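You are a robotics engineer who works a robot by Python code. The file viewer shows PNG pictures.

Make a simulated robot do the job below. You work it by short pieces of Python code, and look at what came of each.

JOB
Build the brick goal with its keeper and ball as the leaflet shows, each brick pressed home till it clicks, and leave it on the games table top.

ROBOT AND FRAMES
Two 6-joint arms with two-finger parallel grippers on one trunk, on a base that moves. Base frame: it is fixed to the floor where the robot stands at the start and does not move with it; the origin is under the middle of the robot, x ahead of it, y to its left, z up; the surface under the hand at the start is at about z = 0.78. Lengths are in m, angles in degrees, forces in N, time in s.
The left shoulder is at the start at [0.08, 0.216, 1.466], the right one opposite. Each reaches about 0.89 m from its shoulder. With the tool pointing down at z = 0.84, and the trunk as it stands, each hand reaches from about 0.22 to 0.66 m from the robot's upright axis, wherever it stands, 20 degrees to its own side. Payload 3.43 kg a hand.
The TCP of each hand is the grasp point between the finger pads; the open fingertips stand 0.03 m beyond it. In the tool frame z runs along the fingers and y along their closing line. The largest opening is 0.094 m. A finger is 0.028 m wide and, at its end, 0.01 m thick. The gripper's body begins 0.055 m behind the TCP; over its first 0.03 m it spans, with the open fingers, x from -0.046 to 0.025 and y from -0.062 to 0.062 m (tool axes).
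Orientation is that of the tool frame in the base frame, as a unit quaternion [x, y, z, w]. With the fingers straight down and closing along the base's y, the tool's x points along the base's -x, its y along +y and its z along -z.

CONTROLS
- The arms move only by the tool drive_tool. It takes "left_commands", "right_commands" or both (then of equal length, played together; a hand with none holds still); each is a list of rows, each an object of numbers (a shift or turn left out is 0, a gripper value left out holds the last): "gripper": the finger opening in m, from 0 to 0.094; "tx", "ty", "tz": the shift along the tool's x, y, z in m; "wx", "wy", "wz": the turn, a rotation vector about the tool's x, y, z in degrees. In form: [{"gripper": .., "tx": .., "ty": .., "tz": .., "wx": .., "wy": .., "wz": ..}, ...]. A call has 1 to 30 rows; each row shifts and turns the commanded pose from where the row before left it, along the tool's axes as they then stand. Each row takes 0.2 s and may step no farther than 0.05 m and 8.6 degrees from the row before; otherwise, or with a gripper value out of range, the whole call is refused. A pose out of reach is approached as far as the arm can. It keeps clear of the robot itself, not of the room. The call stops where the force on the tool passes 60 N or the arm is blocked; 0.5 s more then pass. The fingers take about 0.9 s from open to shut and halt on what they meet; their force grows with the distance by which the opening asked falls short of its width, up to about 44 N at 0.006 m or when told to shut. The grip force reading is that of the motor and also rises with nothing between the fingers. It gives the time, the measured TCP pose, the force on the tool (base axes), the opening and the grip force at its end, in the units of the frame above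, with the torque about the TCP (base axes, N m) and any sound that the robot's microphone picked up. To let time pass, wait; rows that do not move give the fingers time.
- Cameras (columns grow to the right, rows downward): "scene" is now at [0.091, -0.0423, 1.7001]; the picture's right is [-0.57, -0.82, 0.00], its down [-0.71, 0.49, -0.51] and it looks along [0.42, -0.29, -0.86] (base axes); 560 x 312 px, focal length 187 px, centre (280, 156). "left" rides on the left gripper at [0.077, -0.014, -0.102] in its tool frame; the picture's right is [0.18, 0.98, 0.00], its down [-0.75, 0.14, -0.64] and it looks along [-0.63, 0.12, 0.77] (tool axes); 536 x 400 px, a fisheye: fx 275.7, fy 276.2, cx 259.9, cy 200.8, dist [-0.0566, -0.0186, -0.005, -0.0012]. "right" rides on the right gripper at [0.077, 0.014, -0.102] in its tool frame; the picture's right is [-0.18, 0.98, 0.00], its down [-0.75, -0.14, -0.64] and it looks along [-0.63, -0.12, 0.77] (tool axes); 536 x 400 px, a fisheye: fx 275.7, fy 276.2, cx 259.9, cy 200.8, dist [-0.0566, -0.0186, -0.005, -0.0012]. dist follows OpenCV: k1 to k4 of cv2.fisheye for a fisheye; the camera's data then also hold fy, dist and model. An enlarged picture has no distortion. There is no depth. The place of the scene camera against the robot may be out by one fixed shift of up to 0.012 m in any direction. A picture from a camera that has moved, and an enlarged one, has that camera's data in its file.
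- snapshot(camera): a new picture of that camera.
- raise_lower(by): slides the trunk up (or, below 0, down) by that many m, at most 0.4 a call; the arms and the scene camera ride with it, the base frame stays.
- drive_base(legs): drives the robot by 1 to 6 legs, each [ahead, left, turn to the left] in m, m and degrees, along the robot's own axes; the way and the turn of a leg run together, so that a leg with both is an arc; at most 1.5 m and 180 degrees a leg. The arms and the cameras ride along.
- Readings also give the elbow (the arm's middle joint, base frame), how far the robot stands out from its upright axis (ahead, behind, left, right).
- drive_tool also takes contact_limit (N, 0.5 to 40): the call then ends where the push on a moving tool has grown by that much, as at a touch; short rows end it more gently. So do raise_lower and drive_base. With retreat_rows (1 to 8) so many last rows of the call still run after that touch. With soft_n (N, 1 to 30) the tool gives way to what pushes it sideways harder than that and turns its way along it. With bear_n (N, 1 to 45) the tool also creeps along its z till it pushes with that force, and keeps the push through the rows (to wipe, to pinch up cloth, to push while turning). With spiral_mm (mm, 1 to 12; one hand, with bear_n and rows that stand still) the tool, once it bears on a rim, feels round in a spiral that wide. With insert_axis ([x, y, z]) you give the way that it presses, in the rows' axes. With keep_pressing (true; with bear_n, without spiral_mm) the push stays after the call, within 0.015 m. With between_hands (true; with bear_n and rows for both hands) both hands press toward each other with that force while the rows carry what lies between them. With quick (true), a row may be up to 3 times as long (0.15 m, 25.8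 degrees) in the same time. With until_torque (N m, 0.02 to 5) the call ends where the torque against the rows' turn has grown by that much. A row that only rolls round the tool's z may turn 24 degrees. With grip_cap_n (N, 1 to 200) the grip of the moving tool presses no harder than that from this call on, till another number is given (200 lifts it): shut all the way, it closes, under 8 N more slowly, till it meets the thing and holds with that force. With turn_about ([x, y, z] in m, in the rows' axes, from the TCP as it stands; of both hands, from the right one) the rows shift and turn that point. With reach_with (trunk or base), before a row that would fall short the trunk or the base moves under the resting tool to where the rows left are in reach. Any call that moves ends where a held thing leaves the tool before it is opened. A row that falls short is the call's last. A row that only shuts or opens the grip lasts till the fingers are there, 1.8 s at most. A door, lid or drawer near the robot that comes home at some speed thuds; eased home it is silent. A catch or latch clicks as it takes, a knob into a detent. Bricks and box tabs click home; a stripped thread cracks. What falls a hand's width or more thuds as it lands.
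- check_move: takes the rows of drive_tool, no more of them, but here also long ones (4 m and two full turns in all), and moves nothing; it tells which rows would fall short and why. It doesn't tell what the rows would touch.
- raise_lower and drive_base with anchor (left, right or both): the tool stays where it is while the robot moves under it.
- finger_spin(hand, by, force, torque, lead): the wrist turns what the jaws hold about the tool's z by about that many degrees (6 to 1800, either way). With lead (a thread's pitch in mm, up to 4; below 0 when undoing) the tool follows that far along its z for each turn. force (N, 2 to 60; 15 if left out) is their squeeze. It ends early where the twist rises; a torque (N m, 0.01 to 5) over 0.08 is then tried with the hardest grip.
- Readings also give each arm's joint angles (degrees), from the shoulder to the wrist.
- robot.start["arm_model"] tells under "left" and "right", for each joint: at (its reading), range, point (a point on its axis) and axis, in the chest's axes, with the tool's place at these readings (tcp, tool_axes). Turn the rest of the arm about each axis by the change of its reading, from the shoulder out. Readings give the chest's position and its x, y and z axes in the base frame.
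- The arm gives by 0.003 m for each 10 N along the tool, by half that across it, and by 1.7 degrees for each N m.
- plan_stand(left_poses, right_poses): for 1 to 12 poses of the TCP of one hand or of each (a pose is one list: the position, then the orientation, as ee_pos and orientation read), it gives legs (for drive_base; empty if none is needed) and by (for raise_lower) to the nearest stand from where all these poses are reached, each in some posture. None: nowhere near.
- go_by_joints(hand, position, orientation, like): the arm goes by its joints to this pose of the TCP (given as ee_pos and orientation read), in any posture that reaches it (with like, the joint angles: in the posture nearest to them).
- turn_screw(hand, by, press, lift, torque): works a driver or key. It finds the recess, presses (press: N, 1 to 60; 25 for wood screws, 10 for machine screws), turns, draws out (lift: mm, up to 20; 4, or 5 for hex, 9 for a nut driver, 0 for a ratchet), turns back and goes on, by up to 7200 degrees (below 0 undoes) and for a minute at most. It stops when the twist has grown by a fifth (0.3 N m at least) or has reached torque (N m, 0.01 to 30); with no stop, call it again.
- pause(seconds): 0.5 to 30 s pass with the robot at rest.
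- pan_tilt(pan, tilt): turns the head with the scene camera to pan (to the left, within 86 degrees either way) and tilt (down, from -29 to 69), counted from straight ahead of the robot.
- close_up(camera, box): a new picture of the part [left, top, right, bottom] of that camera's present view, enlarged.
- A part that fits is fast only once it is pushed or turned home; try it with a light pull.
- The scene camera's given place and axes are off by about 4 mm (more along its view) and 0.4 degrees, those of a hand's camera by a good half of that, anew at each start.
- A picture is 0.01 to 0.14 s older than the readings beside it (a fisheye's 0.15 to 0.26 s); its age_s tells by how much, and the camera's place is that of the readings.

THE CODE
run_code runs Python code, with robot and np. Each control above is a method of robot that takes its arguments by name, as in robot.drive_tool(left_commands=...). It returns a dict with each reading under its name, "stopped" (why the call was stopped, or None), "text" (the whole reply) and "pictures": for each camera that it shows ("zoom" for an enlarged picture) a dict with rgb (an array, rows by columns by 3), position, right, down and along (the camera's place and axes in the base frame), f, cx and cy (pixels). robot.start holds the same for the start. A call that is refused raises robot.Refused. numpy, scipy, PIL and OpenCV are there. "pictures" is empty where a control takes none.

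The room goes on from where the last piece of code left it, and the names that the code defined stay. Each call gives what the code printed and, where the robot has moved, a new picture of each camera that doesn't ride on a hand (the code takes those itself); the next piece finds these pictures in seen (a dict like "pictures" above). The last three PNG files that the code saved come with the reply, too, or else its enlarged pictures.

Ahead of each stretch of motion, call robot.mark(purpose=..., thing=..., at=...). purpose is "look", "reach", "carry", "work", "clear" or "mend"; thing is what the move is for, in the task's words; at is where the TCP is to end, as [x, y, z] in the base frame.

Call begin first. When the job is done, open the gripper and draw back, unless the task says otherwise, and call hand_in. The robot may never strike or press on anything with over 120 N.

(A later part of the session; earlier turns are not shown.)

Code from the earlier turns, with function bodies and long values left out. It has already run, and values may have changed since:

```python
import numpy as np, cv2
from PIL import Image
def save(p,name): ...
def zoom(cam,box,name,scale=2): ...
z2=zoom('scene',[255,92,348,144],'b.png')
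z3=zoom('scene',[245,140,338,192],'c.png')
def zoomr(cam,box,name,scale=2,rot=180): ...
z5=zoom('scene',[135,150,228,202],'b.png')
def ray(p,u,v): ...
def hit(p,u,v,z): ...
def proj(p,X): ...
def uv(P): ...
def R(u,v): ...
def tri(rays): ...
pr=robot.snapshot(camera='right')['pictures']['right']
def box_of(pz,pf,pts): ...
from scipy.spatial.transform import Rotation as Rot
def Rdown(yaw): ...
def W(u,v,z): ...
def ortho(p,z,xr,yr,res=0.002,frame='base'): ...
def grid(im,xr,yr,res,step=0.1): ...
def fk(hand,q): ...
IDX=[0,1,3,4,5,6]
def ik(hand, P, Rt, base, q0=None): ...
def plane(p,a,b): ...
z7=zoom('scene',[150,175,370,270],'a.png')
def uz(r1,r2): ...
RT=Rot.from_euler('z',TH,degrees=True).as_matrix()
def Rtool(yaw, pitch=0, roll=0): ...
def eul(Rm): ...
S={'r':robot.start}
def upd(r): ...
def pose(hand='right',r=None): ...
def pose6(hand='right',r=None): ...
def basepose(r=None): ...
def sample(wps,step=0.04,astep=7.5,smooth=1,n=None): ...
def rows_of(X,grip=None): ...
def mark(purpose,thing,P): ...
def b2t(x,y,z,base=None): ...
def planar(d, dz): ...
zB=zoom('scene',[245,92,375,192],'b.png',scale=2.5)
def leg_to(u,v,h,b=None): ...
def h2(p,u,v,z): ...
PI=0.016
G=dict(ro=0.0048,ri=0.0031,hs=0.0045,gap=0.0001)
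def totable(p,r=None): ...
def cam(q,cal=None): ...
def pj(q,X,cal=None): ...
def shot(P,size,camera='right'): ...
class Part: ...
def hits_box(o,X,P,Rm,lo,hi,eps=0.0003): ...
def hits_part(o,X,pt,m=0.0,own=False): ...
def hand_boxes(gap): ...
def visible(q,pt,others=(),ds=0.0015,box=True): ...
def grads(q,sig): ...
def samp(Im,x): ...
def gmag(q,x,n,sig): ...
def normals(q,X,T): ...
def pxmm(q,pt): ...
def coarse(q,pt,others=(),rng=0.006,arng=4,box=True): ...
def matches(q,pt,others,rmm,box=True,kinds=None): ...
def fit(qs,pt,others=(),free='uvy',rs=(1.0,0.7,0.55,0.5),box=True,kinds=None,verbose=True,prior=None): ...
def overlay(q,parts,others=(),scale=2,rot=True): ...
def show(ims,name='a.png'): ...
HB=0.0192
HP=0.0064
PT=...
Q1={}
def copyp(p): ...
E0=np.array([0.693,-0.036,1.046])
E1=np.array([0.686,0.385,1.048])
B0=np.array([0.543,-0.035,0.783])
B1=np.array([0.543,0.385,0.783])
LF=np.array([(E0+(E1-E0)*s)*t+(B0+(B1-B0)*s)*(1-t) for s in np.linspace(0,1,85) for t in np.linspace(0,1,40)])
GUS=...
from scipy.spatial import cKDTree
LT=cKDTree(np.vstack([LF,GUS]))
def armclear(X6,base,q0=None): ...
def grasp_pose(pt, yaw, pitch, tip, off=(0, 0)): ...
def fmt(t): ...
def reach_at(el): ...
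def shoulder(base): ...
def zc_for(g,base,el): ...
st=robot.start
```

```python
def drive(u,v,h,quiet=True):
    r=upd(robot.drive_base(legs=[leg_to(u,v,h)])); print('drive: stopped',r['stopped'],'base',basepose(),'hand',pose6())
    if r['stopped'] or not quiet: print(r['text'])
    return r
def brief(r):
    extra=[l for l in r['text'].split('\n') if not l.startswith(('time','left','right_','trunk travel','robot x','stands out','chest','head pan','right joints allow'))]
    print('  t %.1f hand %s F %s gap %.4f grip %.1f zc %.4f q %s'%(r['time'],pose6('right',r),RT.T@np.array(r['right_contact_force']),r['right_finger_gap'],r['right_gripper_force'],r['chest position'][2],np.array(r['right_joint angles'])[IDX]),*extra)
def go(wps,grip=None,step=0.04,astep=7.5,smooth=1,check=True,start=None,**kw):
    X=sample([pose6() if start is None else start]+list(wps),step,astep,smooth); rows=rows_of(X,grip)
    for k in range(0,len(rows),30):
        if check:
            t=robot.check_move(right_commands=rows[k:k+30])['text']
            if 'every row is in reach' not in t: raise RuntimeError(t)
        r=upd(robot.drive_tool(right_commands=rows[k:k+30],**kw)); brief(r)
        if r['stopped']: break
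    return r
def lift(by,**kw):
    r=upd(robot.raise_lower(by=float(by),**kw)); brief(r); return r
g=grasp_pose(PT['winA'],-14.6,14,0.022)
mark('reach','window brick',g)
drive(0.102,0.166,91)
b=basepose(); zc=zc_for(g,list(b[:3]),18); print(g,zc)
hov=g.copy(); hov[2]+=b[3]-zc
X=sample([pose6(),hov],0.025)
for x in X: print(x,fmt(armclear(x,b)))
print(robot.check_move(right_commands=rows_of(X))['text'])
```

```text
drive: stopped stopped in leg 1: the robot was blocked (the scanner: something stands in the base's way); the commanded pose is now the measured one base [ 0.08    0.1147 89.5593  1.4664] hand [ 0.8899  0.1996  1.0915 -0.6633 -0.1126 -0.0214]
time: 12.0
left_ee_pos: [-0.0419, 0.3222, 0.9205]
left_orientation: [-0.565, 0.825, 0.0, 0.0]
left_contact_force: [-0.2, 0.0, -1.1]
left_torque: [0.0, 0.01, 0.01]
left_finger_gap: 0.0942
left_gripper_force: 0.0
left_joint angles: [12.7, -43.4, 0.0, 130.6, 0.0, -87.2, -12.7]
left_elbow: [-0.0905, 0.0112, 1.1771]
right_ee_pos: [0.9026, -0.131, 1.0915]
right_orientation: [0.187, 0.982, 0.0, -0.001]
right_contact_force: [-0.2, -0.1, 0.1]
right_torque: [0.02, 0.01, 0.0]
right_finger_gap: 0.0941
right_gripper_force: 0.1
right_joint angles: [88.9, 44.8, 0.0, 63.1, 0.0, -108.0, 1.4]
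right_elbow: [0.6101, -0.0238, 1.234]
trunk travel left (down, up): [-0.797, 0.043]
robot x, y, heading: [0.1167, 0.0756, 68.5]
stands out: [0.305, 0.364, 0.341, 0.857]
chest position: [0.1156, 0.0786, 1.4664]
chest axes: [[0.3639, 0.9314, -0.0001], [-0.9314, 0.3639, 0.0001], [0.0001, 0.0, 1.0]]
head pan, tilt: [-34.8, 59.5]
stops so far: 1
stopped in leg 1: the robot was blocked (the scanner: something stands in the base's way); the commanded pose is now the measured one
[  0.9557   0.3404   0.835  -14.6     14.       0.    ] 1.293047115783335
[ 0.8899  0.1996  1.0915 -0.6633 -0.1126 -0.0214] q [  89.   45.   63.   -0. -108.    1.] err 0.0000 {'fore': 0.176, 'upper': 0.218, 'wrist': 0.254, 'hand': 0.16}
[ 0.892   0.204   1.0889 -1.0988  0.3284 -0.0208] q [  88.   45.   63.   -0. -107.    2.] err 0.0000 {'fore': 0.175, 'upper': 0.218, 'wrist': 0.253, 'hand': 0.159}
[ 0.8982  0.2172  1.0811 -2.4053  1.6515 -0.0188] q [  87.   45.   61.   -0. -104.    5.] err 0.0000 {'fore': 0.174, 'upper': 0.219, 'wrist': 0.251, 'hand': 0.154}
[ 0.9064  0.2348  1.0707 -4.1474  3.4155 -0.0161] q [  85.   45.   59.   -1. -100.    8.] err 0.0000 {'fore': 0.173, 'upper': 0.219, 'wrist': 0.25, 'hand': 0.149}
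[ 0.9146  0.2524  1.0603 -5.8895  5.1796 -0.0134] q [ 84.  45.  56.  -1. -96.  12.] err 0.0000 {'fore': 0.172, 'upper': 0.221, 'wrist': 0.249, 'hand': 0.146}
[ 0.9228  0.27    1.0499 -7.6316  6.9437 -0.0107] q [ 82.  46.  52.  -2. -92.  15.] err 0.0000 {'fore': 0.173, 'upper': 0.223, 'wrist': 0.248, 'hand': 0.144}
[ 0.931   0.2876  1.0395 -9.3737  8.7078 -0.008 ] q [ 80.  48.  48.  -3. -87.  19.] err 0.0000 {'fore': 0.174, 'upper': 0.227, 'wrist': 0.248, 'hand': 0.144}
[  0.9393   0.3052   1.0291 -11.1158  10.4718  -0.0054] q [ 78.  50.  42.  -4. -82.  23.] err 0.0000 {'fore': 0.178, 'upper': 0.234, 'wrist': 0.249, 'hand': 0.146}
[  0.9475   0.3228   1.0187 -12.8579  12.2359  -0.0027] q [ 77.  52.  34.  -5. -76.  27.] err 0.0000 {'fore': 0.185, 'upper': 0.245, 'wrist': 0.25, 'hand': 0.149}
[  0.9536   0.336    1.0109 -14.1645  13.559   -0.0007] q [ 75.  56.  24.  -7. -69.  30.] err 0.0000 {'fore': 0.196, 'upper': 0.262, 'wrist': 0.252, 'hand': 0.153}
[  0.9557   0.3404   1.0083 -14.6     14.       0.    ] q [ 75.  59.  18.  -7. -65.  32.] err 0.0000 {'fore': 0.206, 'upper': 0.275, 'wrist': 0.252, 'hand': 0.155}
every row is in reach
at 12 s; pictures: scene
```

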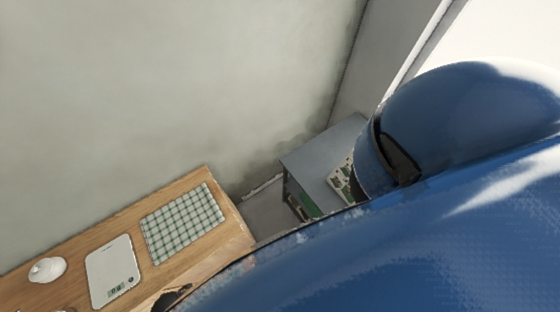

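```python
b=basepose()
for base in (list(b[:3]),[0.08,0.16,89.6],[0.10,0.115,89.6]):
    for pitch in (12,16,20,24,28):
        g=grasp_pose(PT['winA'],-14.6,pitch,0.024)
        for el in (13,18):
            zc=zc_for(g,base,el)
            if zc: t=armclear(g,base+[zc]); print(np.round(base,3),pitch,el,round(zc,3),fmt(t))
q3=zoomr('left',[100,0,420,170],'c.png')
```

```text
[ 0.08   0.115 89.559] 12 13 1.282 q [ 75.  63.  13.  -6. -66.  31.] err 0.0000 {'fore': 0.047, 'upper': 0.12, 'wrist': 0.229, 'hand': 0.155}
[ 0.08   0.115 89.559] 12 18 1.28 q [ 75.  61.  18.  -6. -68.  31.] err 0.0000 {'fore': 0.035, 'upper': 0.111, 'wrist': 0.229, 'hand': 0.155}
[ 0.08   0.115 89.559] 16 13 1.312 q [ 75.  60.  12.  -9. -59.  33.] err 0.0000 {'fore': 0.053, 'upper': 0.136, 'wrist': 0.214, 'hand': 0.149}
[ 0.08   0.115 89.559] 16 18 1.31 q [ 75.  58.  18.  -9. -62.  33.] err 0.0000 {'fore': 0.041, 'upper': 0.126, 'wrist': 0.214, 'hand': 0.149}
[ 0.08   0.115 89.559] 20 13 1.336 q [ 74.  58.  12. -12. -53.  36.] err 0.0000 {'fore': 0.053, 'upper': 0.148, 'wrist': 0.199, 'hand': 0.141}
[ 0.08   0.115 89.559] 20 18 1.334 q [ 74.  55.  18. -12. -56.  36.] err 0.0000 {'fore': 0.043, 'upper': 0.139, 'wrist': 0.199, 'hand': 0.141}
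[ 0.08   0.115 89.559] 24 13 1.355 q [ 73.  55.  12. -16. -48.  40.] err 0.0000 {'fore': 0.051, 'upper': 0.157, 'wrist': 0.186, 'hand': 0.134}
[ 0.08   0.115 89.559] 24 18 1.354 q [ 73.  53.  18. -16. -51.  39.] err 0.0000 {'fore': 0.041, 'upper': 0.15, 'wrist': 0.186, 'hand': 0.134}
[ 0.08   0.115 89.559] 28 13 1.371 q [ 72.  53.  12. -21. -43.  44.] err 0.0000 {'fore': 0.046, 'upper': 0.165, 'wrist': 0.173, 'hand': 0.127}
[ 0.08   0.115 89.559] 28 18 1.369 q [ 72.  51.  18. -20. -46.  43.] err 0.0000 {'fore': 0.037, 'upper': 0.158, 'wrist': 0.173, 'hand': 0.127}
[ 0.08  0.16 89.6 ] 12 13 1.306 q [ 79.  61.  13.  -6. -63.  27.] err 0.0000 {'fore': 0.055, 'upper': 0.13, 'wrist': 0.229, 'hand': 0.155}
[ 0.08  0.16 89.6 ] 12 18 1.304 q [ 79.  59.  18.  -6. -66.  27.] err 0.0000 {'fore': 0.043, 'upper': 0.12, 'wrist': 0.229, 'hand': 0.155}
[ 0.08  0.16 89.6 ] 16 13 1.334 q [ 79.  58.  12.  -8. -56.  29.] err 0.0000 {'fore': 0.059, 'upper': 0.145, 'wrist': 0.214, 'hand': 0.149}
[ 0.08  0.16 89.6 ] 16 18 1.332 q [ 79.  56.  18.  -8. -59.  29.] err 0.0000 {'fore': 0.048, 'upper': 0.135, 'wrist': 0.214, 'hand': 0.149}
[ 0.08  0.16 89.6 ] 20 13 1.356 q [ 78.  56.  12. -11. -51.  32.] err 0.0000 {'fore': 0.059, 'upper': 0.156, 'wrist': 0.199, 'hand': 0.141}
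[ 0.08  0.16 89.6 ] 20 18 1.355 q [ 78.  53.  18. -11. -54.  31.] err 0.0000 {'fore': 0.049, 'upper': 0.147, 'wrist': 0.199, 'hand': 0.141}
[ 0.08  0.16 89.6 ] 24 13 1.375 q [ 77.  53.  12. -15. -45.  35.] err 0.0000 {'fore': 0.056, 'upper': 0.165, 'wrist': 0.186, 'hand': 0.134}
[ 0.08  0.16 89.6 ] 24 18 1.373 q [ 77.  51.  18. -14. -48.  34.] err 0.0000 {'fore': 0.046, 'upper': 0.157, 'wrist': 0.186, 'hand': 0.134}
[ 0.08  0.16 89.6 ] 28 13 1.39 q [ 77.  51.  12. -20. -40.  40.] err 0.0000 {'fore': 0.05, 'upper': 0.172, 'wrist': 0.173, 'hand': 0.127}
[ 0.08  0.16 89.6 ] 28 18 1.388 q [ 77.  49.  18. -19. -43.  38.] err 0.0000 {'fore': 0.042, 'upper': 0.165, 'wrist': 0.173, 'hand': 0.127}
[ 0.1    0.115 89.6  ] 12 13 1.328 q [ 75.  59.  12.  -7. -61.  32.] err 0.0000 {'fore': 0.065, 'upper': 0.136, 'wrist': 0.229, 'hand': 0.155}
[ 0.1    0.115 89.6  ] 12 18 1.326 q [ 75.  57.  18.  -7. -64.  32.] err 0.0000 {'fore': 0.053, 'upper': 0.125, 'wrist': 0.229, 'hand': 0.155}
[ 0.1    0.115 89.6  ] 16 13 1.352 q [ 74.  56.  12. -10. -55.  35.] err 0.0000 {'fore': 0.066, 'upper': 0.148, 'wrist': 0.214, 'hand': 0.149}
[ 0.1    0.115 89.6  ] 16 18 1.35 q [ 74.  54.  18.  -9. -58.  34.] err 0.0000 {'fore': 0.055, 'upper': 0.138, 'wrist': 0.214, 'hand': 0.149}
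[ 0.1    0.115 89.6  ] 20 13 1.372 q [ 73.  54.  12. -13. -50.  38.] err 0.0000 {'fore': 0.065, 'upper': 0.158, 'wrist': 0.199, 'hand': 0.141}
[ 0.1    0.115 89.6  ] 20 18 1.37 q [ 73.  52.  18. -13. -53.  37.] err 0.0000 {'fore': 0.055, 'upper': 0.149, 'wrist': 0.199, 'hand': 0.141}
[ 0.1    0.115 89.6  ] 24 13 1.388 q [ 73.  52.  12. -17. -45.  42.] err 0.0000 {'fore': 0.061, 'upper': 0.166, 'wrist': 0.186, 'hand': 0.134}
[ 0.1    0.115 89.6  ] 24 18 1.387 q [ 73.  50.  18. -17. -48.  41.] err 0.0000 {'fore': 0.052, 'upper': 0.158, 'wrist': 0.186, 'hand': 0.134}
[ 0.1    0.115 89.6  ] 28 13 1.401 q [ 72.  50.  12. -23. -41.  47.] err 0.0001 {'fore': 0.055, 'upper': 0.172, 'wrist': 0.173, 'hand': 0.127}
[ 0.1    0.115 89.6  ] 28 18 1.399 q [ 72.  48.  18. -21. -43.  45.] err 0.0000 {'fore': 0.047, 'upper': 0.164, 'wrist': 0.173, 'hand': 0.127}
c.png 0.96 times; it has an f, cx and cy of its own (536, 536, 3) 265.6 267.6 450.7
at 12 s; pictures: c.png
```

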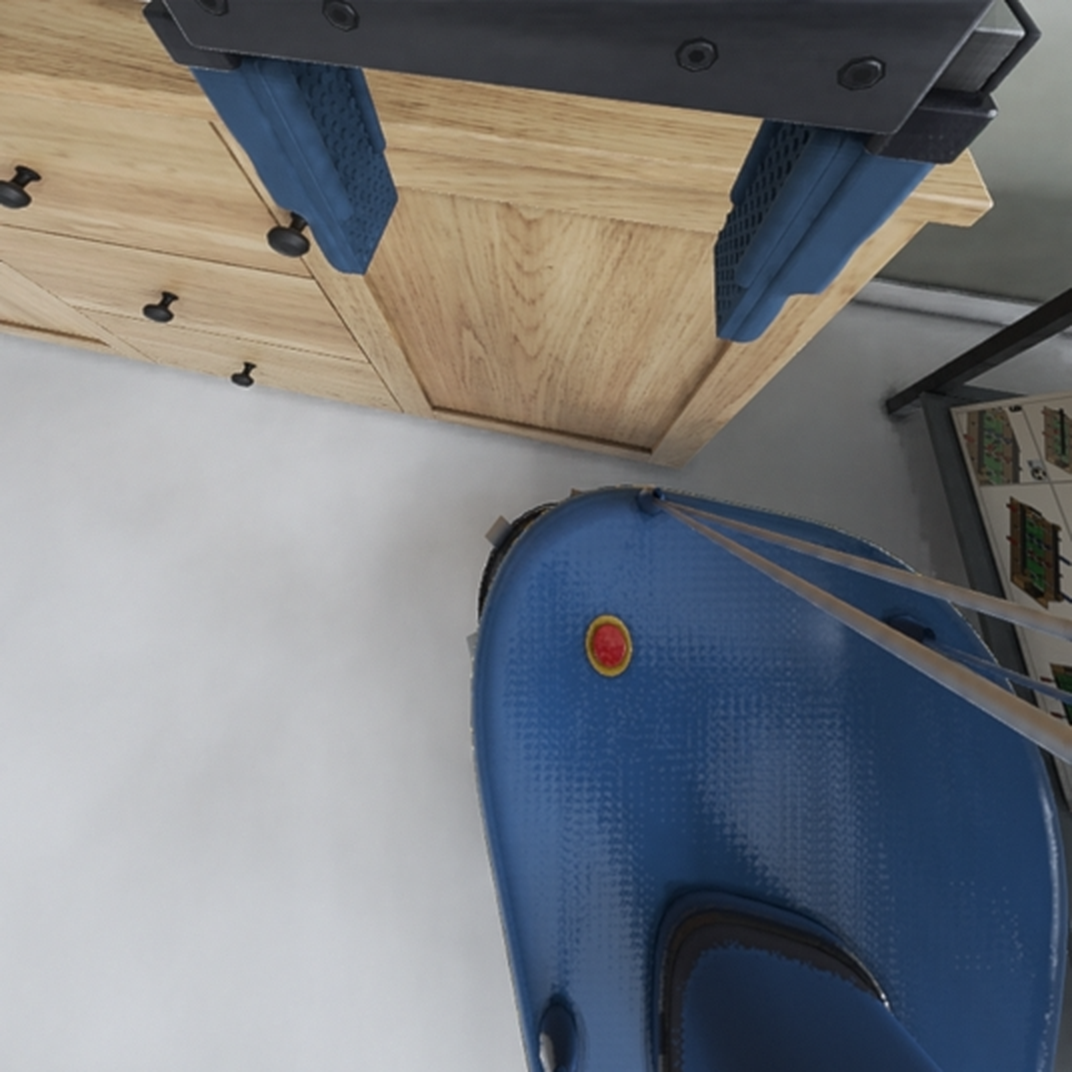

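```python
g=grasp_pose(PT['winA'],-14.6,18,0.024)
mark('reach','window brick',g)
drive(0.0795,0.153,89.56)
b=basepose(); zc=zc_for(g,list(b[:3]),15); print(g,zc,fmt(armclear(g,list(b[:3])+[zc])))
hov=g.copy(); hov[2]+=b[3]-zc
X=sample([pose6(),hov],0.025)
print(robot.check_move(right_commands=rows_of(X))['text'])
```

```text
drive: stopped stopped in leg 1: the robot was blocked (the scanner: something stands in the base's way); the commanded pose is now the measured one base [ 0.08    0.1146 89.5593  1.4664] hand [ 0.89    0.1995  1.0915 -0.6633 -0.1126 -0.0214]
time: 13.7
left_ee_pos: [-0.0419, 0.3222, 0.9206]
left_orientation: [-0.565, 0.825, 0.0, 0.0]
left_contact_force: [-0.8, 0.3, -0.6]
left_torque: [0.01, -0.03, -0.03]
left_finger_gap: 0.0942
left_gripper_force: 0.1
left_joint angles: [12.7, -43.4, 0.0, 130.6, 0.0, -87.2, -12.7]
left_elbow: [-0.0905, 0.0112, 1.1771]
right_ee_pos: [0.9026, -0.1311, 1.0915]
right_orientation: [0.187, 0.982, 0.0, -0.001]
right_contact_force: [-0.6, 1.1, 0.6]
right_torque: [0.01, 0.02, 0.0]
right_finger_gap: 0.0941
right_gripper_force: 0.0
right_joint angles: [88.9, 44.8, 0.0, 63.1, 0.0, -108.0, 1.4]
right_elbow: [0.6101, -0.0238, 1.234]
trunk travel left (down, up): [-0.797, 0.043]
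robot x, y, heading: [0.1167, 0.0756, 68.5]
stands out: [0.305, 0.364, 0.341, 0.857]
chest position: [0.1156, 0.0785, 1.4664]
chest axes: [[0.3639, 0.9314, 0.0], [-0.9314, 0.3639, 0.0002], [0.0002, 0.0, 1.0]]
head pan, tilt: [-34.8, 59.5]
stops so far: 2
stopped in leg 1: the robot was blocked (the scanner: something stands in the base's way); the commanded pose is now the measured one
[  0.9538   0.3409   0.8374 -14.6     18.       0.    ] 1.3241327018009863 q [ 74.  58.  15. -11. -57.  35.] err 0.0000 {'fore': 0.049, 'upper': 0.138, 'wrist': 0.207, 'hand': 0.145}
every row is in reach
at 14 s; pictures: scene
```

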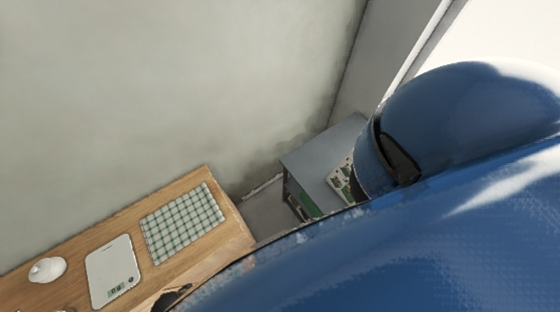

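```python
drive(0.096,0.111,89.56)
b=basepose(); zc=zc_for(g,list(b[:3]),15); print(g,zc,fmt(armclear(g,list(b[:3])+[zc])))
```

```text
drive: stopped None base [ 0.0981  0.1096 89.5486  1.4665] hand [ 0.9079  0.1953  1.0884 -0.7757 -0.3592  0.0479]
[  0.9538   0.3409   0.8374 -14.6     18.       0.    ] 1.3559226614801725 q [ 73.  55.  15. -11. -55.  36.] err 0.0000 {'fore': 0.06, 'upper': 0.147, 'wrist': 0.207, 'hand': 0.145}
at 15 s; pictures: scene
```

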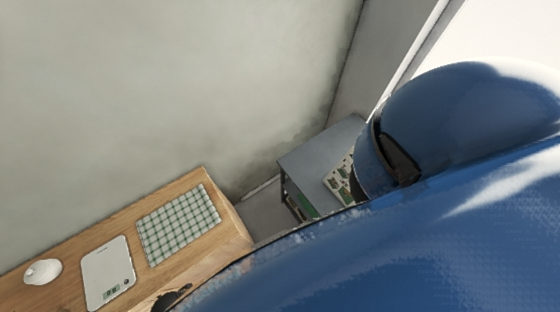

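```python
g=grasp_pose(PT['winA'],-14.6,16,0.023)
b=basepose(); zc=zc_for(g,list(b[:3]),15); print(g,zc,fmt(armclear(g,list(b[:3])+[zc])))
hov=g.copy(); hov[2]+=b[3]-zc
mark('reach','window brick',g)
r=go([hov],grip=0.084,step=0.028); print(hov); print(r['text'])
pt=PT['winA']; q=shot(pt.P+[0,0,0.025],0.1); Q2={'winA':q}
p2=copyp(pt); coarse(q,p2,rng=0.005,arng=2); fit(q,p2); fit(q,p2,free='uvzy')
show([overlay(q,[p2],scale=2)],'a.png')
```

```text
[  0.9547   0.3407   0.8362 -14.6     16.       0.    ] 1.3439402308412833 q [ 74.  56.  15. -10. -57.  35.] err 0.0000 {'fore': 0.059, 'upper': 0.141, 'wrist': 0.214, 'hand': 0.149}
  t 17.5 hand [  0.9533   0.3406   0.9603 -14.3695  16.1381   0.0658] F [-0.6539 -0.2497  0.4   ] gap 0.0842 grip 0.1 zc 1.4650 q [ 73.9  55.2  17.2  -9.3 -58.7  34.1] stops so far: 2
[  0.9547   0.3407   0.9588 -14.6     16.       0.    ]
time: 17.5
left_ee_pos: [-0.0298, 0.314, 0.9188]
left_orientation: [-0.565, 0.825, 0.0, 0.0]
left_contact_force: [-0.6, -0.4, 0.5]
left_torque: [0.0, 0.01, -0.03]
left_finger_gap: 0.0942
left_gripper_force: 0.2
left_joint angles: [12.7, -43.4, 0.0, 130.6, 0.0, -87.2, -12.7]
left_elbow: [-0.076, 0.0018, 1.1773]
right_ee_pos: [1.0121, -0.0219, 0.9603]
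right_orientation: [0.3, 0.944, -0.042, 0.134]
right_contact_force: [-0.7, 0.0, 0.4]
right_torque: [0.0, -0.02, 0.0]
right_finger_gap: 0.0842
right_gripper_force: 0.1
right_joint angles: [73.9, 55.2, 0.0, 17.2, -9.3, -58.7, 34.1]
right_elbow: [0.6751, 0.0364, 1.2899]
right joints allow a turn about the tool's z of: [130.0, -200.0]
trunk travel left (down, up): [-0.797, 0.043]
robot x, y, heading: [0.1301, 0.0709, 68.6]
stands out: [0.305, 0.369, 0.355, 0.89]
chest position: [0.128, 0.0696, 1.465]
chest axes: [[0.3639, 0.9314, 0.0], [-0.9314, 0.3639, 0.0], [0.0, 0.0, 1.0]]
head pan, tilt: [-34.8, 59.5]
stops so far: 2
winA [959.6  340.45 780.5 ] ypr [-14.42   0.     0.  ] n 452/541 med 0.12 mm
winA [960.23 340.21 779.11] ypr [-14.45   0.     0.  ] n 471/541 med 0.10 mm
at 17 s; pictures: scene, a.png
```

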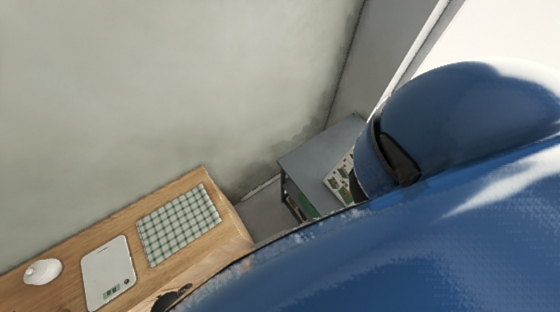

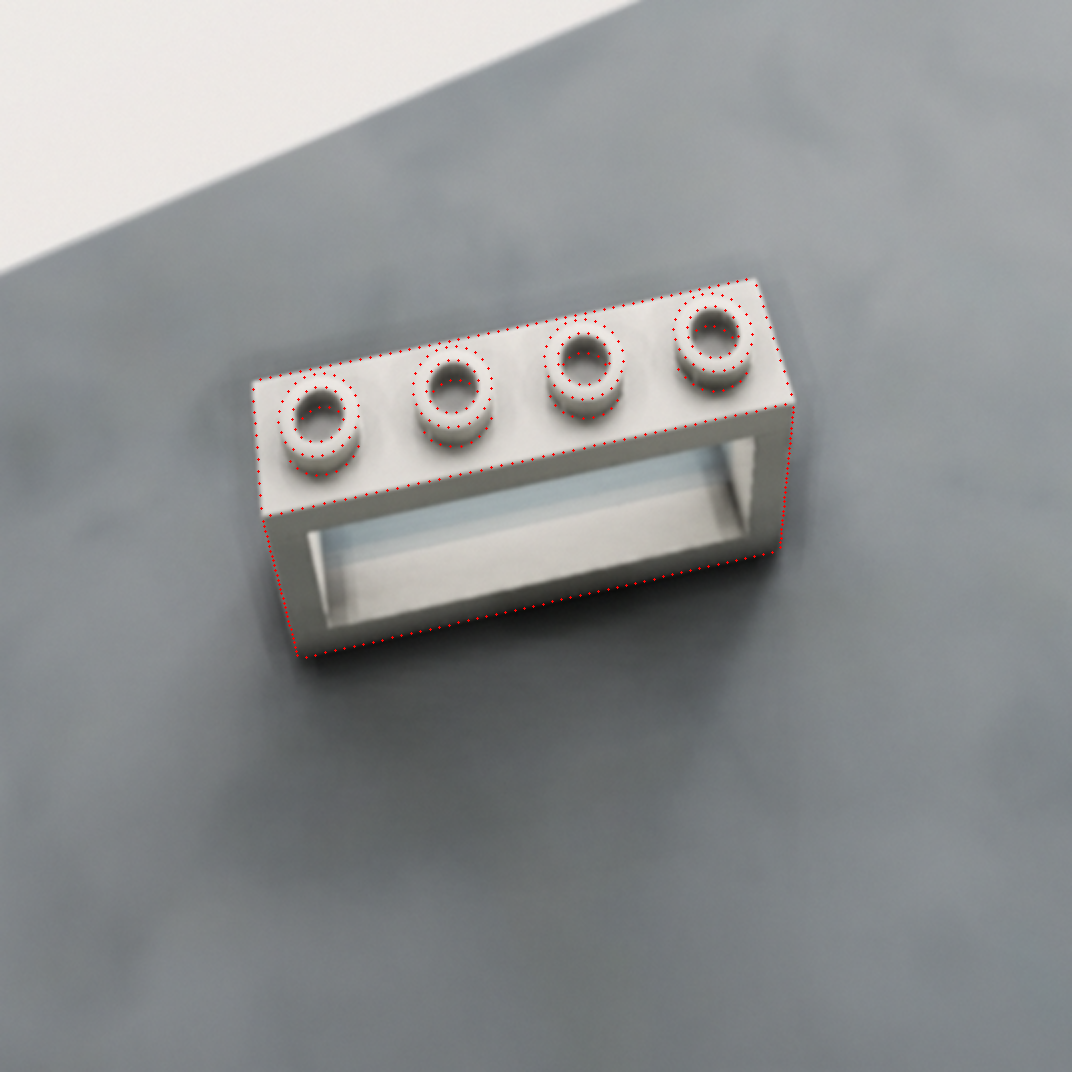

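```python
PT['winA']=p2
def clear_now(dz=0):
    r=S['r']; b=basepose(); p,Rr,pts=fk('right',r['right_joint angles']); Rb=Rot.from_euler('z',b[2],degrees=True).as_matrix()
    pts=pts@Rb.T+[b[0],b[1],b[3]+dz]; w=pts[5]; d=(w-pts[4])/np.linalg.norm(w-pts[4]); fa=w-np.linspace(0,0.32,60)[:,None]*d
    return LT.query(fa)[0].min(), Rb@p+[b[0],b[1],b[3]]-pose()[0]
dz=0.8365-pose6()[2]; print(dz,clear_now(dz))
if clear_now(dz)[0]>0.05:
    lift(dz); print(clear_now())
    q=shot(PT['winA'].P+[0,0,0.03],0.11); Q3={'winA':q}
    p2=copyp(PT['winA']); coarse(q,p2,rng=0.004,arng=2); fit(q,p2); fit(q,p2,free='uvzy')
    show([overlay(q,[p2],scale=2)],'a.png')
    P,Rm=pose(); print('in tool',Rm.T@(p2.P+[0,0,p2.h-0.006]-P))
```

```text
-0.12379999999999991 (np.float64(0.05284872593333377), array([ 0.0004, -0.001 ,  0.0003]))
  t 19.4 hand [  0.9548   0.3409   0.838  -14.3695  16.1381   0.0658] F [0.5554 1.0684 0.1   ] gap 0.0842 grip 0.0 zc 1.3406 q [ 73.9  54.9  18.   -9.2 -59.2  33.8] stops so far: 2
(np.float64(0.05132038577556269), array([-0.001 , -0.0013, -0.001 ]))
winA [961.46 339.37 779.11] ypr [-14.53   0.     0.  ] n 441/476 med 0.16 mm
winA [962.06 339.11 778.46] ypr [-14.7   0.    0. ] n 440/476 med 0.13 mm
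in tool [ 0.0003 -0.      0.0282]
at 19 s; pictures: scene, a.png
```

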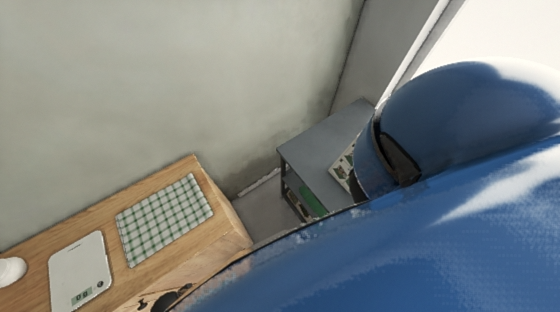

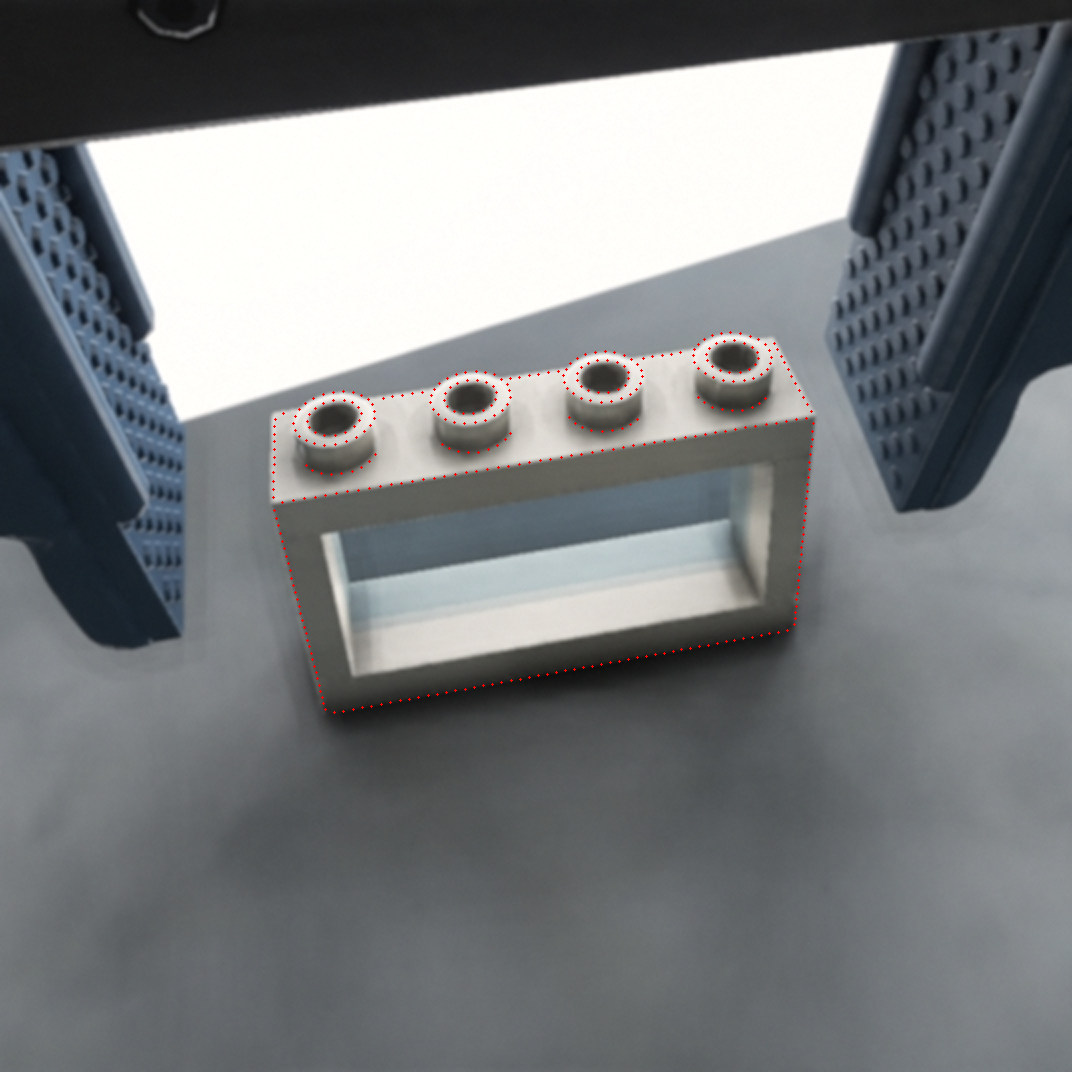

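```python
P,Rm=pose(); gp=S['r']['right_finger_gap']
print('cam in tool',Rm.T@(q['o0']-P),'\n',Rm.T@q['Rc0'])
tips=np.array([[0.014,gp/2,0.03],[-0.014,gp/2,0.03],[0.014,-gp/2,0.03],[-0.014,-gp/2,0.03]])
print((536-(pj(q,P+tips@Rm.T)+0.5))*2)
qa=shot(P+Rm@[0,gp/2,0.02],0.06); qb=shot(P+Rm@[0,-gp/2,0.02],0.06)
ims=[]
for qq in (qa,qb):
    im=cv2.resize((255*(qq['rgb']/255.)**0.6).astype(np.uint8),None,fx=1.5,fy=1.5,interpolation=cv2.INTER_CUBIC)
    for x in (pj(qq,P+tips@Rm.T)+0.5)*1.5: cv2.circle(im,(int(x[0]),int(x[1])),3,(255,0,0),-1)
    ims.append(im[::-1,::-1])
show(ims)
```

```text
cam in tool [ 0.077   0.0136 -0.1003] 
 [[-0.1855 -0.7531 -0.6312]
 [ 0.9826 -0.1423 -0.119 ]
 [-0.0002 -0.6424  0.7664]]
[[199.8527 622.5616]
 [199.5103 417.5763]
 [901.9157 500.0628]
 [825.914  320.8119]]
at 19 s; pictures: a.png
```

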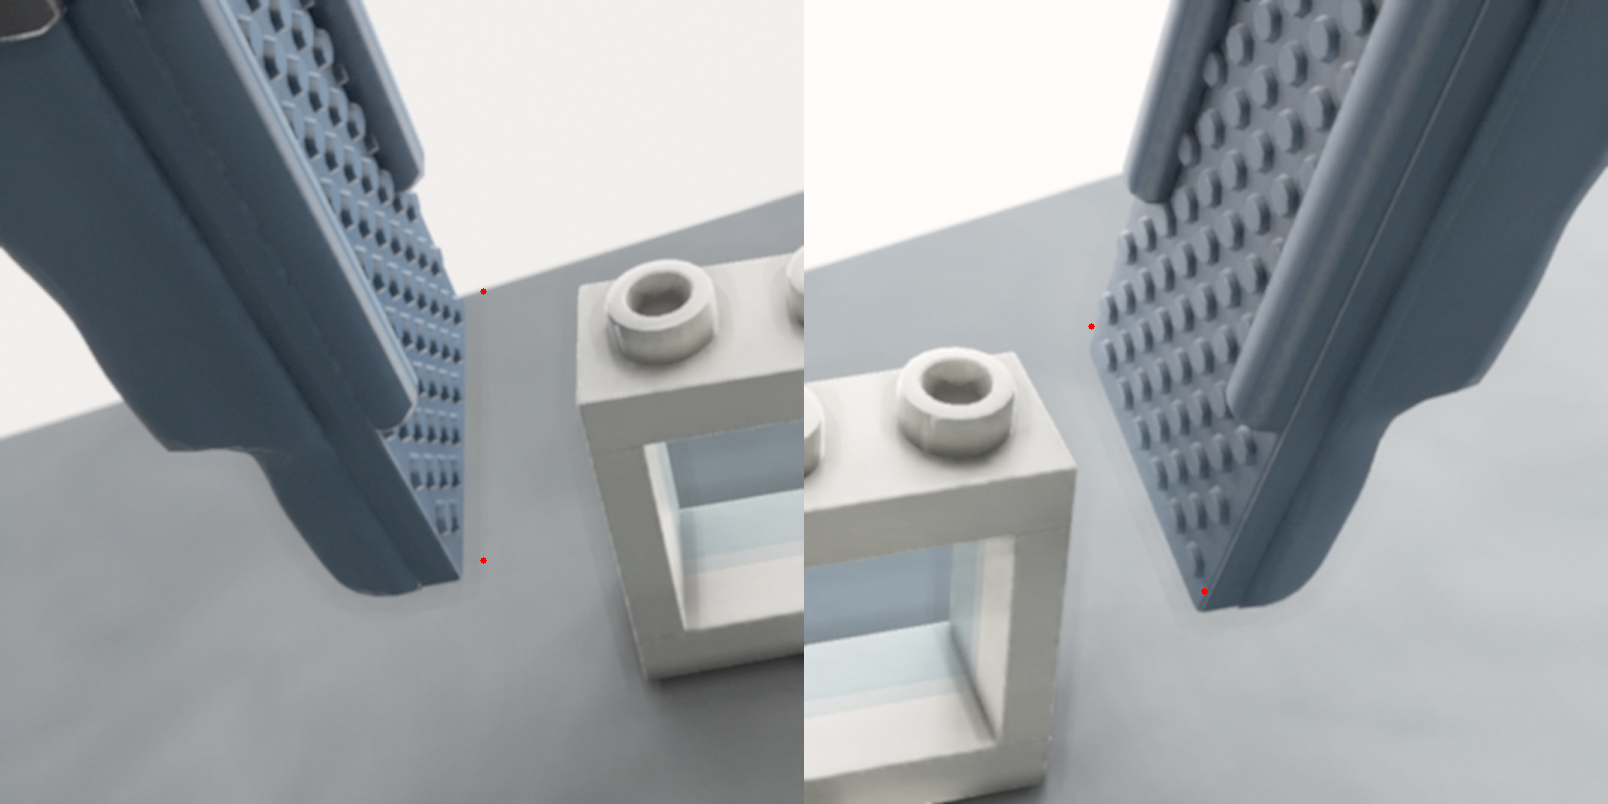

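```python
r=robot.snapshot(camera='right'); print(r.keys()); print(r['text']); print(repr(r['pictures']['right']['position']),repr(r['pictures']['right']['along']))
print(S['r']['right_ee_pos'],S['r']['right_orientation'])
for qq in (Q1['winA'],Q2['winA'],Q3['winA']):
    P,Rm=qq['tool']; print(Rm.T@(qq['o0']-P),Rot.from_matrix(Rm.T@qq['Rc0']).as_rotvec(degrees=True))
P,Rm=pose('right',robot.start); qq=totable(pr); print(Rm.T@(qq['o0']-P),Rot.from_matrix(Rm.T@qq['Rc0']).as_rotvec(degrees=True))
```

```text
dict_keys(['stopped', 'text', 'taken', 'pictures'])
taken
array([0.9382, 0.0477, 0.913 ]) array([ 0.6008, -0.5696, -0.5609])
[1.0136, -0.0221, 0.838] [0.3, 0.944, -0.042, 0.134]
[ 0.0759  0.0155 -0.102 ] [-28.9196 -34.8542  96.1917]
[ 0.0766  0.0146 -0.1029] [-28.8246 -34.8313  96.061 ]
[ 0.077   0.0136 -0.1003] [-28.9811 -34.947   96.1183]
[ 0.0754  0.0154 -0.1025] [-28.9363 -35.1125  96.1275]
at 19 s; pictures: none, as the robot has not moved
```

```python
MT=np.array([0.0763,0.0147,-0.102]); MR=Rot.from_rotvec([-28.915,-34.93,96.125],degrees=True).as_matrix()
_shot=shot
def shot(P,size,camera='right'):
    q=_shot(P,size,camera)
    if camera=='right':
        q['read']=q['tool']; Rm=q['Rc0']@MR.T; q['tool']=(q['o0']-Rm@MT,Rm)
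    return q
def tool6(q): return np.r_[q['tool'][0],eul(q['tool'][1])]
def cmd(rows,**kw):
    r=upd(robot.drive_tool(right_commands=rows,**kw)); brief(r); return r
def drow(d,Rm=None,**k):
    Rm=pose()[1] if Rm is None else Rm; t=Rm.T@np.array(d,float); return dict(tx=float(t[0]),ty=float(t[1]),tz=float(t[2]),**k)
r=cmd([drow([0,0,-0.0015]),drow([0,0,-0.0015]),dict(gripper=0.0)]); print(clear_now())
q=shot(PT['winA'].P+[0,0,0.03],0.09); Q4=q
p2=copyp(PT['winA']); coarse(q,p2,rng=0.004,arng=2); fit(q,p2); fit(q,p2,free='uvzy'); p3_=copyp(p2); fit(q,p3_,free='uvzrpy')
show([overlay(q,[p2],scale=2)],'a.png'); print(tool6(q))
```

```text
t 21.1 hand [  0.9534   0.3399   0.8339 -14.4969  16.0749  -0.0616] F [-0.3601 -0.4586  0.2   ] gap 0.0627 grip 43.8 zc 1.3406 q [ 73.9  56.9  13.3  -9.6 -56.6  34.5] stops so far: 2
(np.float64(0.05886423613430449), array([ 0.0001, -0.0006,  0.0007]))
winA [960.65 340.79 779.11] ypr [-14.74   0.     0.  ] n 384/432 med 0.17 mm
winA [961.77 340.12 777.92] ypr [-14.81   0.     0.  ] n 397/434 med 0.10 mm
winA [961.56 340.16 778.3 ] ypr [-14.95  -0.33  -0.2 ] n 397/434 med 0.11 mm
[  0.9528   0.3401   0.8343 -14.3949  16.072    0.0355]
at 21 s; pictures: scene, a.png
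```

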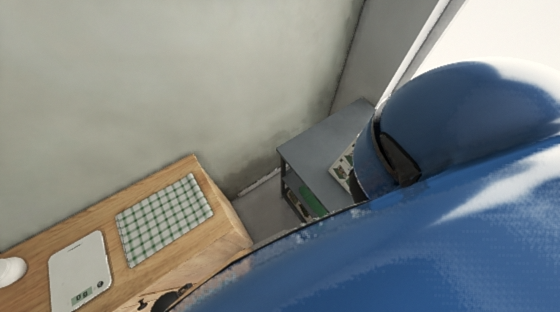

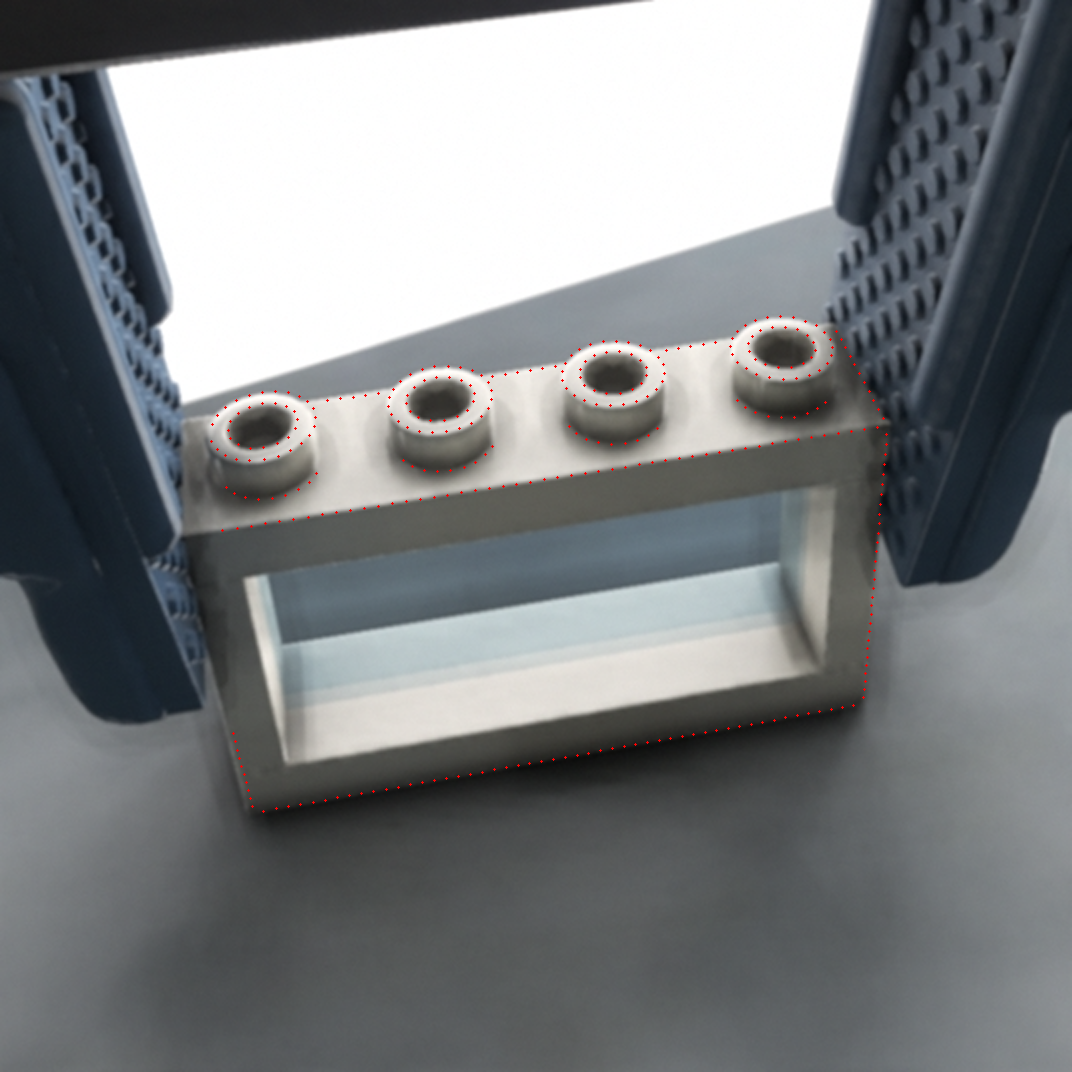

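```python
def hold(q,pt):
    P,Rm=q['tool']; S['H']=(Rm.T@(pt.P-P),Rm.T@pt.R); S['held']=pt; print('held in tool',np.round(S['H'][0]*1000,2))
def held_at(tool):
    pt=copyp(S['held']); pt.P=tool[0]+tool[1]@S['H'][0]; pt.R=tool[1]@S['H'][1]; return pt
def tool_for(P,Rp):
    Rm=Rp@S['H'][1].T; return np.r_[P-Rm@S['H'][0],eul(Rm)]
ZT=0.779
PL=Part('plate',12,10,HP,[0.755,-0.381,ZT,-0.2])
def spot(c,r,z,yaw,pl=None):
    pl=pl or PL
    return pl.P+pl.R@np.array([(5.5-c)*PI,(r-4.5)*PI,pl.h+z]), pl.R@Rot.from_euler('z',yaw,degrees=True).as_matrix()
hold(q,p2)
tg=tool_for(*spot(3.5,0,0,-90)); print(tg)
mark('carry','window brick',tg)
lift(1.41-basepose()[3])
drive(0.096,-0.45,89.6)
pF=robot.snapshot(camera='right')['pictures']['right']
Image.fromarray(pF['rgb'][::-1,::-1]).resize((1072,800),Image.LANCZOS).save('a.png')
q=shot(held_at(pose()).P+[0,0,0.03],0.09); p2=held_at(q['tool']); fit(q,p2,free='uvzy'); print(q['tool'][1].T@(p2.P-q['tool'][0]))
```

```text
held in tool [ 7.24  2.18 56.59]
[  0.7845  -0.4444   0.8418 -89.7892  16.072    0.0355]
  t 22.6 hand [  0.9536   0.3409   0.9031 -14.5127  16.0404   0.0509] F [ 0.3023  0.3295 -0.2   ] gap 0.0627 grip 43.7 zc 1.4104 q [ 73.9  56.4  14.1  -9.5 -56.8  34.4] stops so far: 2
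drive: stopped None base [ 0.0926 -0.464  88.9879  1.4101] hand [  0.954   -0.2432   0.9031 -15.1108  16.0306   0.1351]
winA [ 962.63 -243.06  847.96] ypr [-15.29  -0.06   0.02] n 372/434 med 0.10 mm
[0.0073 0.0023 0.0566]
at 26 s; pictures: scene, a.png
```

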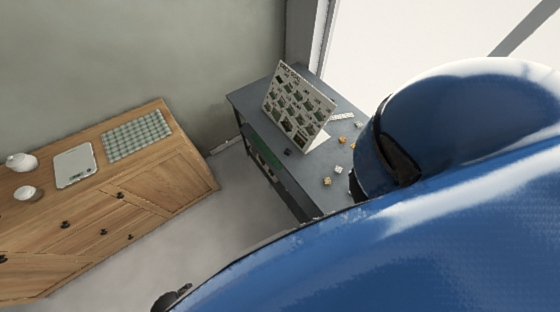

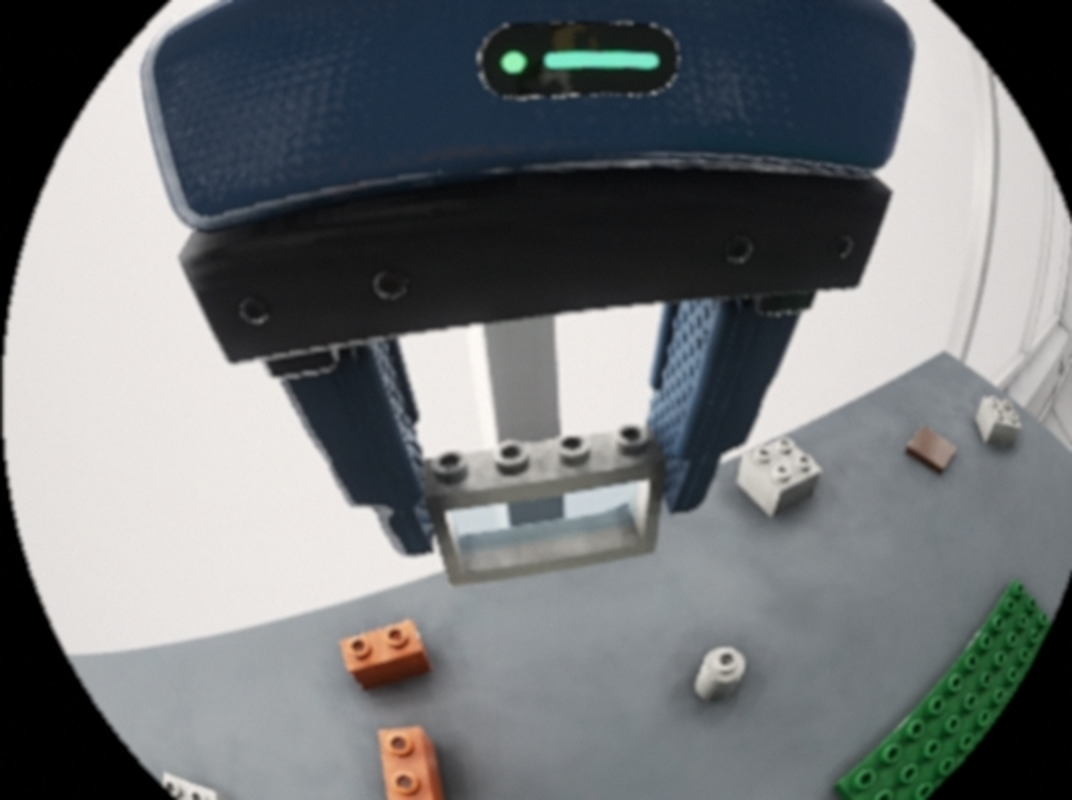

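```python
def sc_part(name,nx,ny,h,pic,pts,scale=2.5,studs=True,rnd=False,hh=None):
    hh=h+(G['hs'] if studs else 0) if hh is None else hh
    Q=np.array([uv(hit(pic,u/scale,v/scale,0.783+hh)) for u,v in pts]); c=Q.mean(0); d=Q[1]-Q[0] if len(Q)>1 else [1,0]
    return Part(name,nx,ny,h,[c[0],c[1]+0.005,ZT,np.degrees(np.arctan2(d[1],d[0]))],studs,rnd)
PT['or1']=sc_part('or1',2,1,HB,z2,[(204,178),(233,172)],2)
PT['or2']=sc_part('or2',2,1,HB,z2,[(230,260),(229,238)],2)
PT['ball']=sc_part('ball',1,1,HB,z2,[(451,223)],2,rnd=True)
PT['w1']=sc_part('w1',2,2,HB,z2,[(571,107),(564,88),(592,83),(599,103)],2)
PT['w2']=sc_part('w2',2,2,HB,z2,[(943,117),(955,97),(982,108),(970,127)],2)
PT['w3']=sc_part('w3',2,2,HB,z2,[(25,313),(28,289),(58,290),(56,314)],2)
PT['yel']=sc_part('yel',2,2,HB,z2,[(130,535),(131,510),(161,510),(160,535)],2)
PT['blk']=sc_part('blk',2,2,HB,z2,[(446,532),(448,507),(479,508),(477,533)],2)
PT['pl6']=sc_part('pl6',6,2,HP,z2,[(243,461),(392,423),(402,447),(252,486)],2)
PT['tile']=sc_part('tile',2,2,HP,z2,[(791,152),(763,121),(809,101),(840,134)],2,studs=False)
PT['w4']=sc_part('w4',2,2,HB,z3,[(577,169),(603,152),(583,127),(557,145)],2)
PT['blk2']=sc_part('blk2',2,2,HB,z3,[(133,565),(114,534),(147,514),(166,544)],2)
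PT['tan']=sc_part('tan',2,2,HB,zB,[(607,580),(610,559),(634,562),(631,584)])
PT['w7']=sc_part('w7',2,2,HB,zB,[(739,481),(733,462),(755,455),(761,475)])
for n in PT: print(PT[n])
ims=[]
for n,sz in (('or1',0.06),('or2',0.06),('ball',0.05),('w1',0.07),('tile',0.07),('w2',0.07)):
    pt=PT[n]; q=shot(pt.P+[0,0,pt.h/2],sz); coarse(q,pt,rng=0.007,arng=0 if pt.rnd else 6); fit(q,pt,free='uv' if pt.rnd else 'uvy'); ims.append(overlay(q,[pt],scale=1))
show(ims[:3],'a.png'); show(ims[3:],'b.png')
hov=tg.copy(); hov[2]+=0.022
r=go([hov+[0.01,0.01,0.025,0,0,0],hov])
q=shot(spot(3.5,1,0,0)[0],0.13); h=held_at(q['tool']); coarse(q,PL,[h],rng=0.0075,arng=2); fit(q,PL,[h]); fit(q,PL,[h],free='uvzy')
show([overlay(q,[PL,h],scale=2)],'c.png')
```

```text
winA [960.23 340.21 779.11] ypr [-14.45   0.     0.  ]
winB [853.69 227.38 775.25] ypr [2.38 0.   0.  ]
w6 [778.57 290.54 778.38] ypr [6.61 0.   0.  ]
blk3 [921.92 167.65 777.95] ypr [12.99  0.    0.  ]
bar [869.8   50.53 781.12] ypr [-24.37   0.     0.  ]
or1 [ 986.21 -174.83  779.  ] ypr [-87.98   0.     0.  ]
or2 [ 931.88 -168.46  779.  ] ypr [-11.05   0.     0.  ]
ball [ 921.47 -288.42  779.  ] ypr [0. 0. 0.]
w1 [ 997.14 -385.86  779.  ] ypr [-2.52  0.    0.  ]
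w2 [ 933.31 -587.9   779.  ] ypr [-43.77   0.     0.  ]
w3 [919.52 -64.33 779.  ] ypr [-15.78   0.     0.  ]
yel [765.31 -87.54 779.  ] ypr [-13.55   0.     0.  ]
blk [ 729.16 -239.71  779.  ] ypr [-19.48   0.     0.  ]
pl6 [ 795.43 -185.38  779.  ] ypr [-86.02   0.     0.  ]
tile [ 960.68 -506.05  779.  ] ypr [14.55  0.    0.  ]
w4 [ 615.63 -205.95  779.  ] ypr [-67.3   0.    0. ]
blk2 [473.68  28.13 779.  ] ypr [18.9  0.   0. ]
tan [ 528.8  -218.11  779.  ] ypr [-23.91   0.     0.  ]
w7 [ 586.88 -330.82  779.  ] ypr [-3.98  0.    0.  ]
or1 [ 984.69 -176.34  779.  ] ypr [-90.28   0.     0.  ] n 252/293 med 0.13 mm
or2 [ 930.18 -169.97  779.  ] ypr [-11.68   0.     0.  ] n 280/308 med 0.09 mm
ball [ 917.49 -290.07  779.  ] ypr [0. 0. 0.] n 126/146 med 0.10 mm
w1 [ 993.82 -388.25  779.  ] ypr [-2.23  0.    0.  ] n 271/296 med 0.15 mm
tile [ 953.52 -507.4   779.  ] ypr [10.34  0.    0.  ] n 183/186 med 0.05 mm
w2 [ 927.19 -588.77  779.  ] ypr [-45.88   0.     0.  ] n 315/426 med 0.14 mm
  t 29.5 hand [  0.7842  -0.4419   0.8637 -89.7578  16.2059  -0.0224] F [-0.1427  0.3737  0.6   ] gap 0.0627 grip 43.7 zc 1.4111 q [ 88.8  19.4  73.7 -16.2 -92.8  89.1] stops so far: 2
plate [ 749.78 -379.87  779.  ] ypr [-0.45  0.    0.  ] n 2782/3231 med 0.15 mm
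plate [ 749.79 -379.83  779.12] ypr [-0.45  0.    0.  ] n 2774/3229 med 0.15 mm
at 30 s; pictures: scene, a.png, b.png, c.png
```

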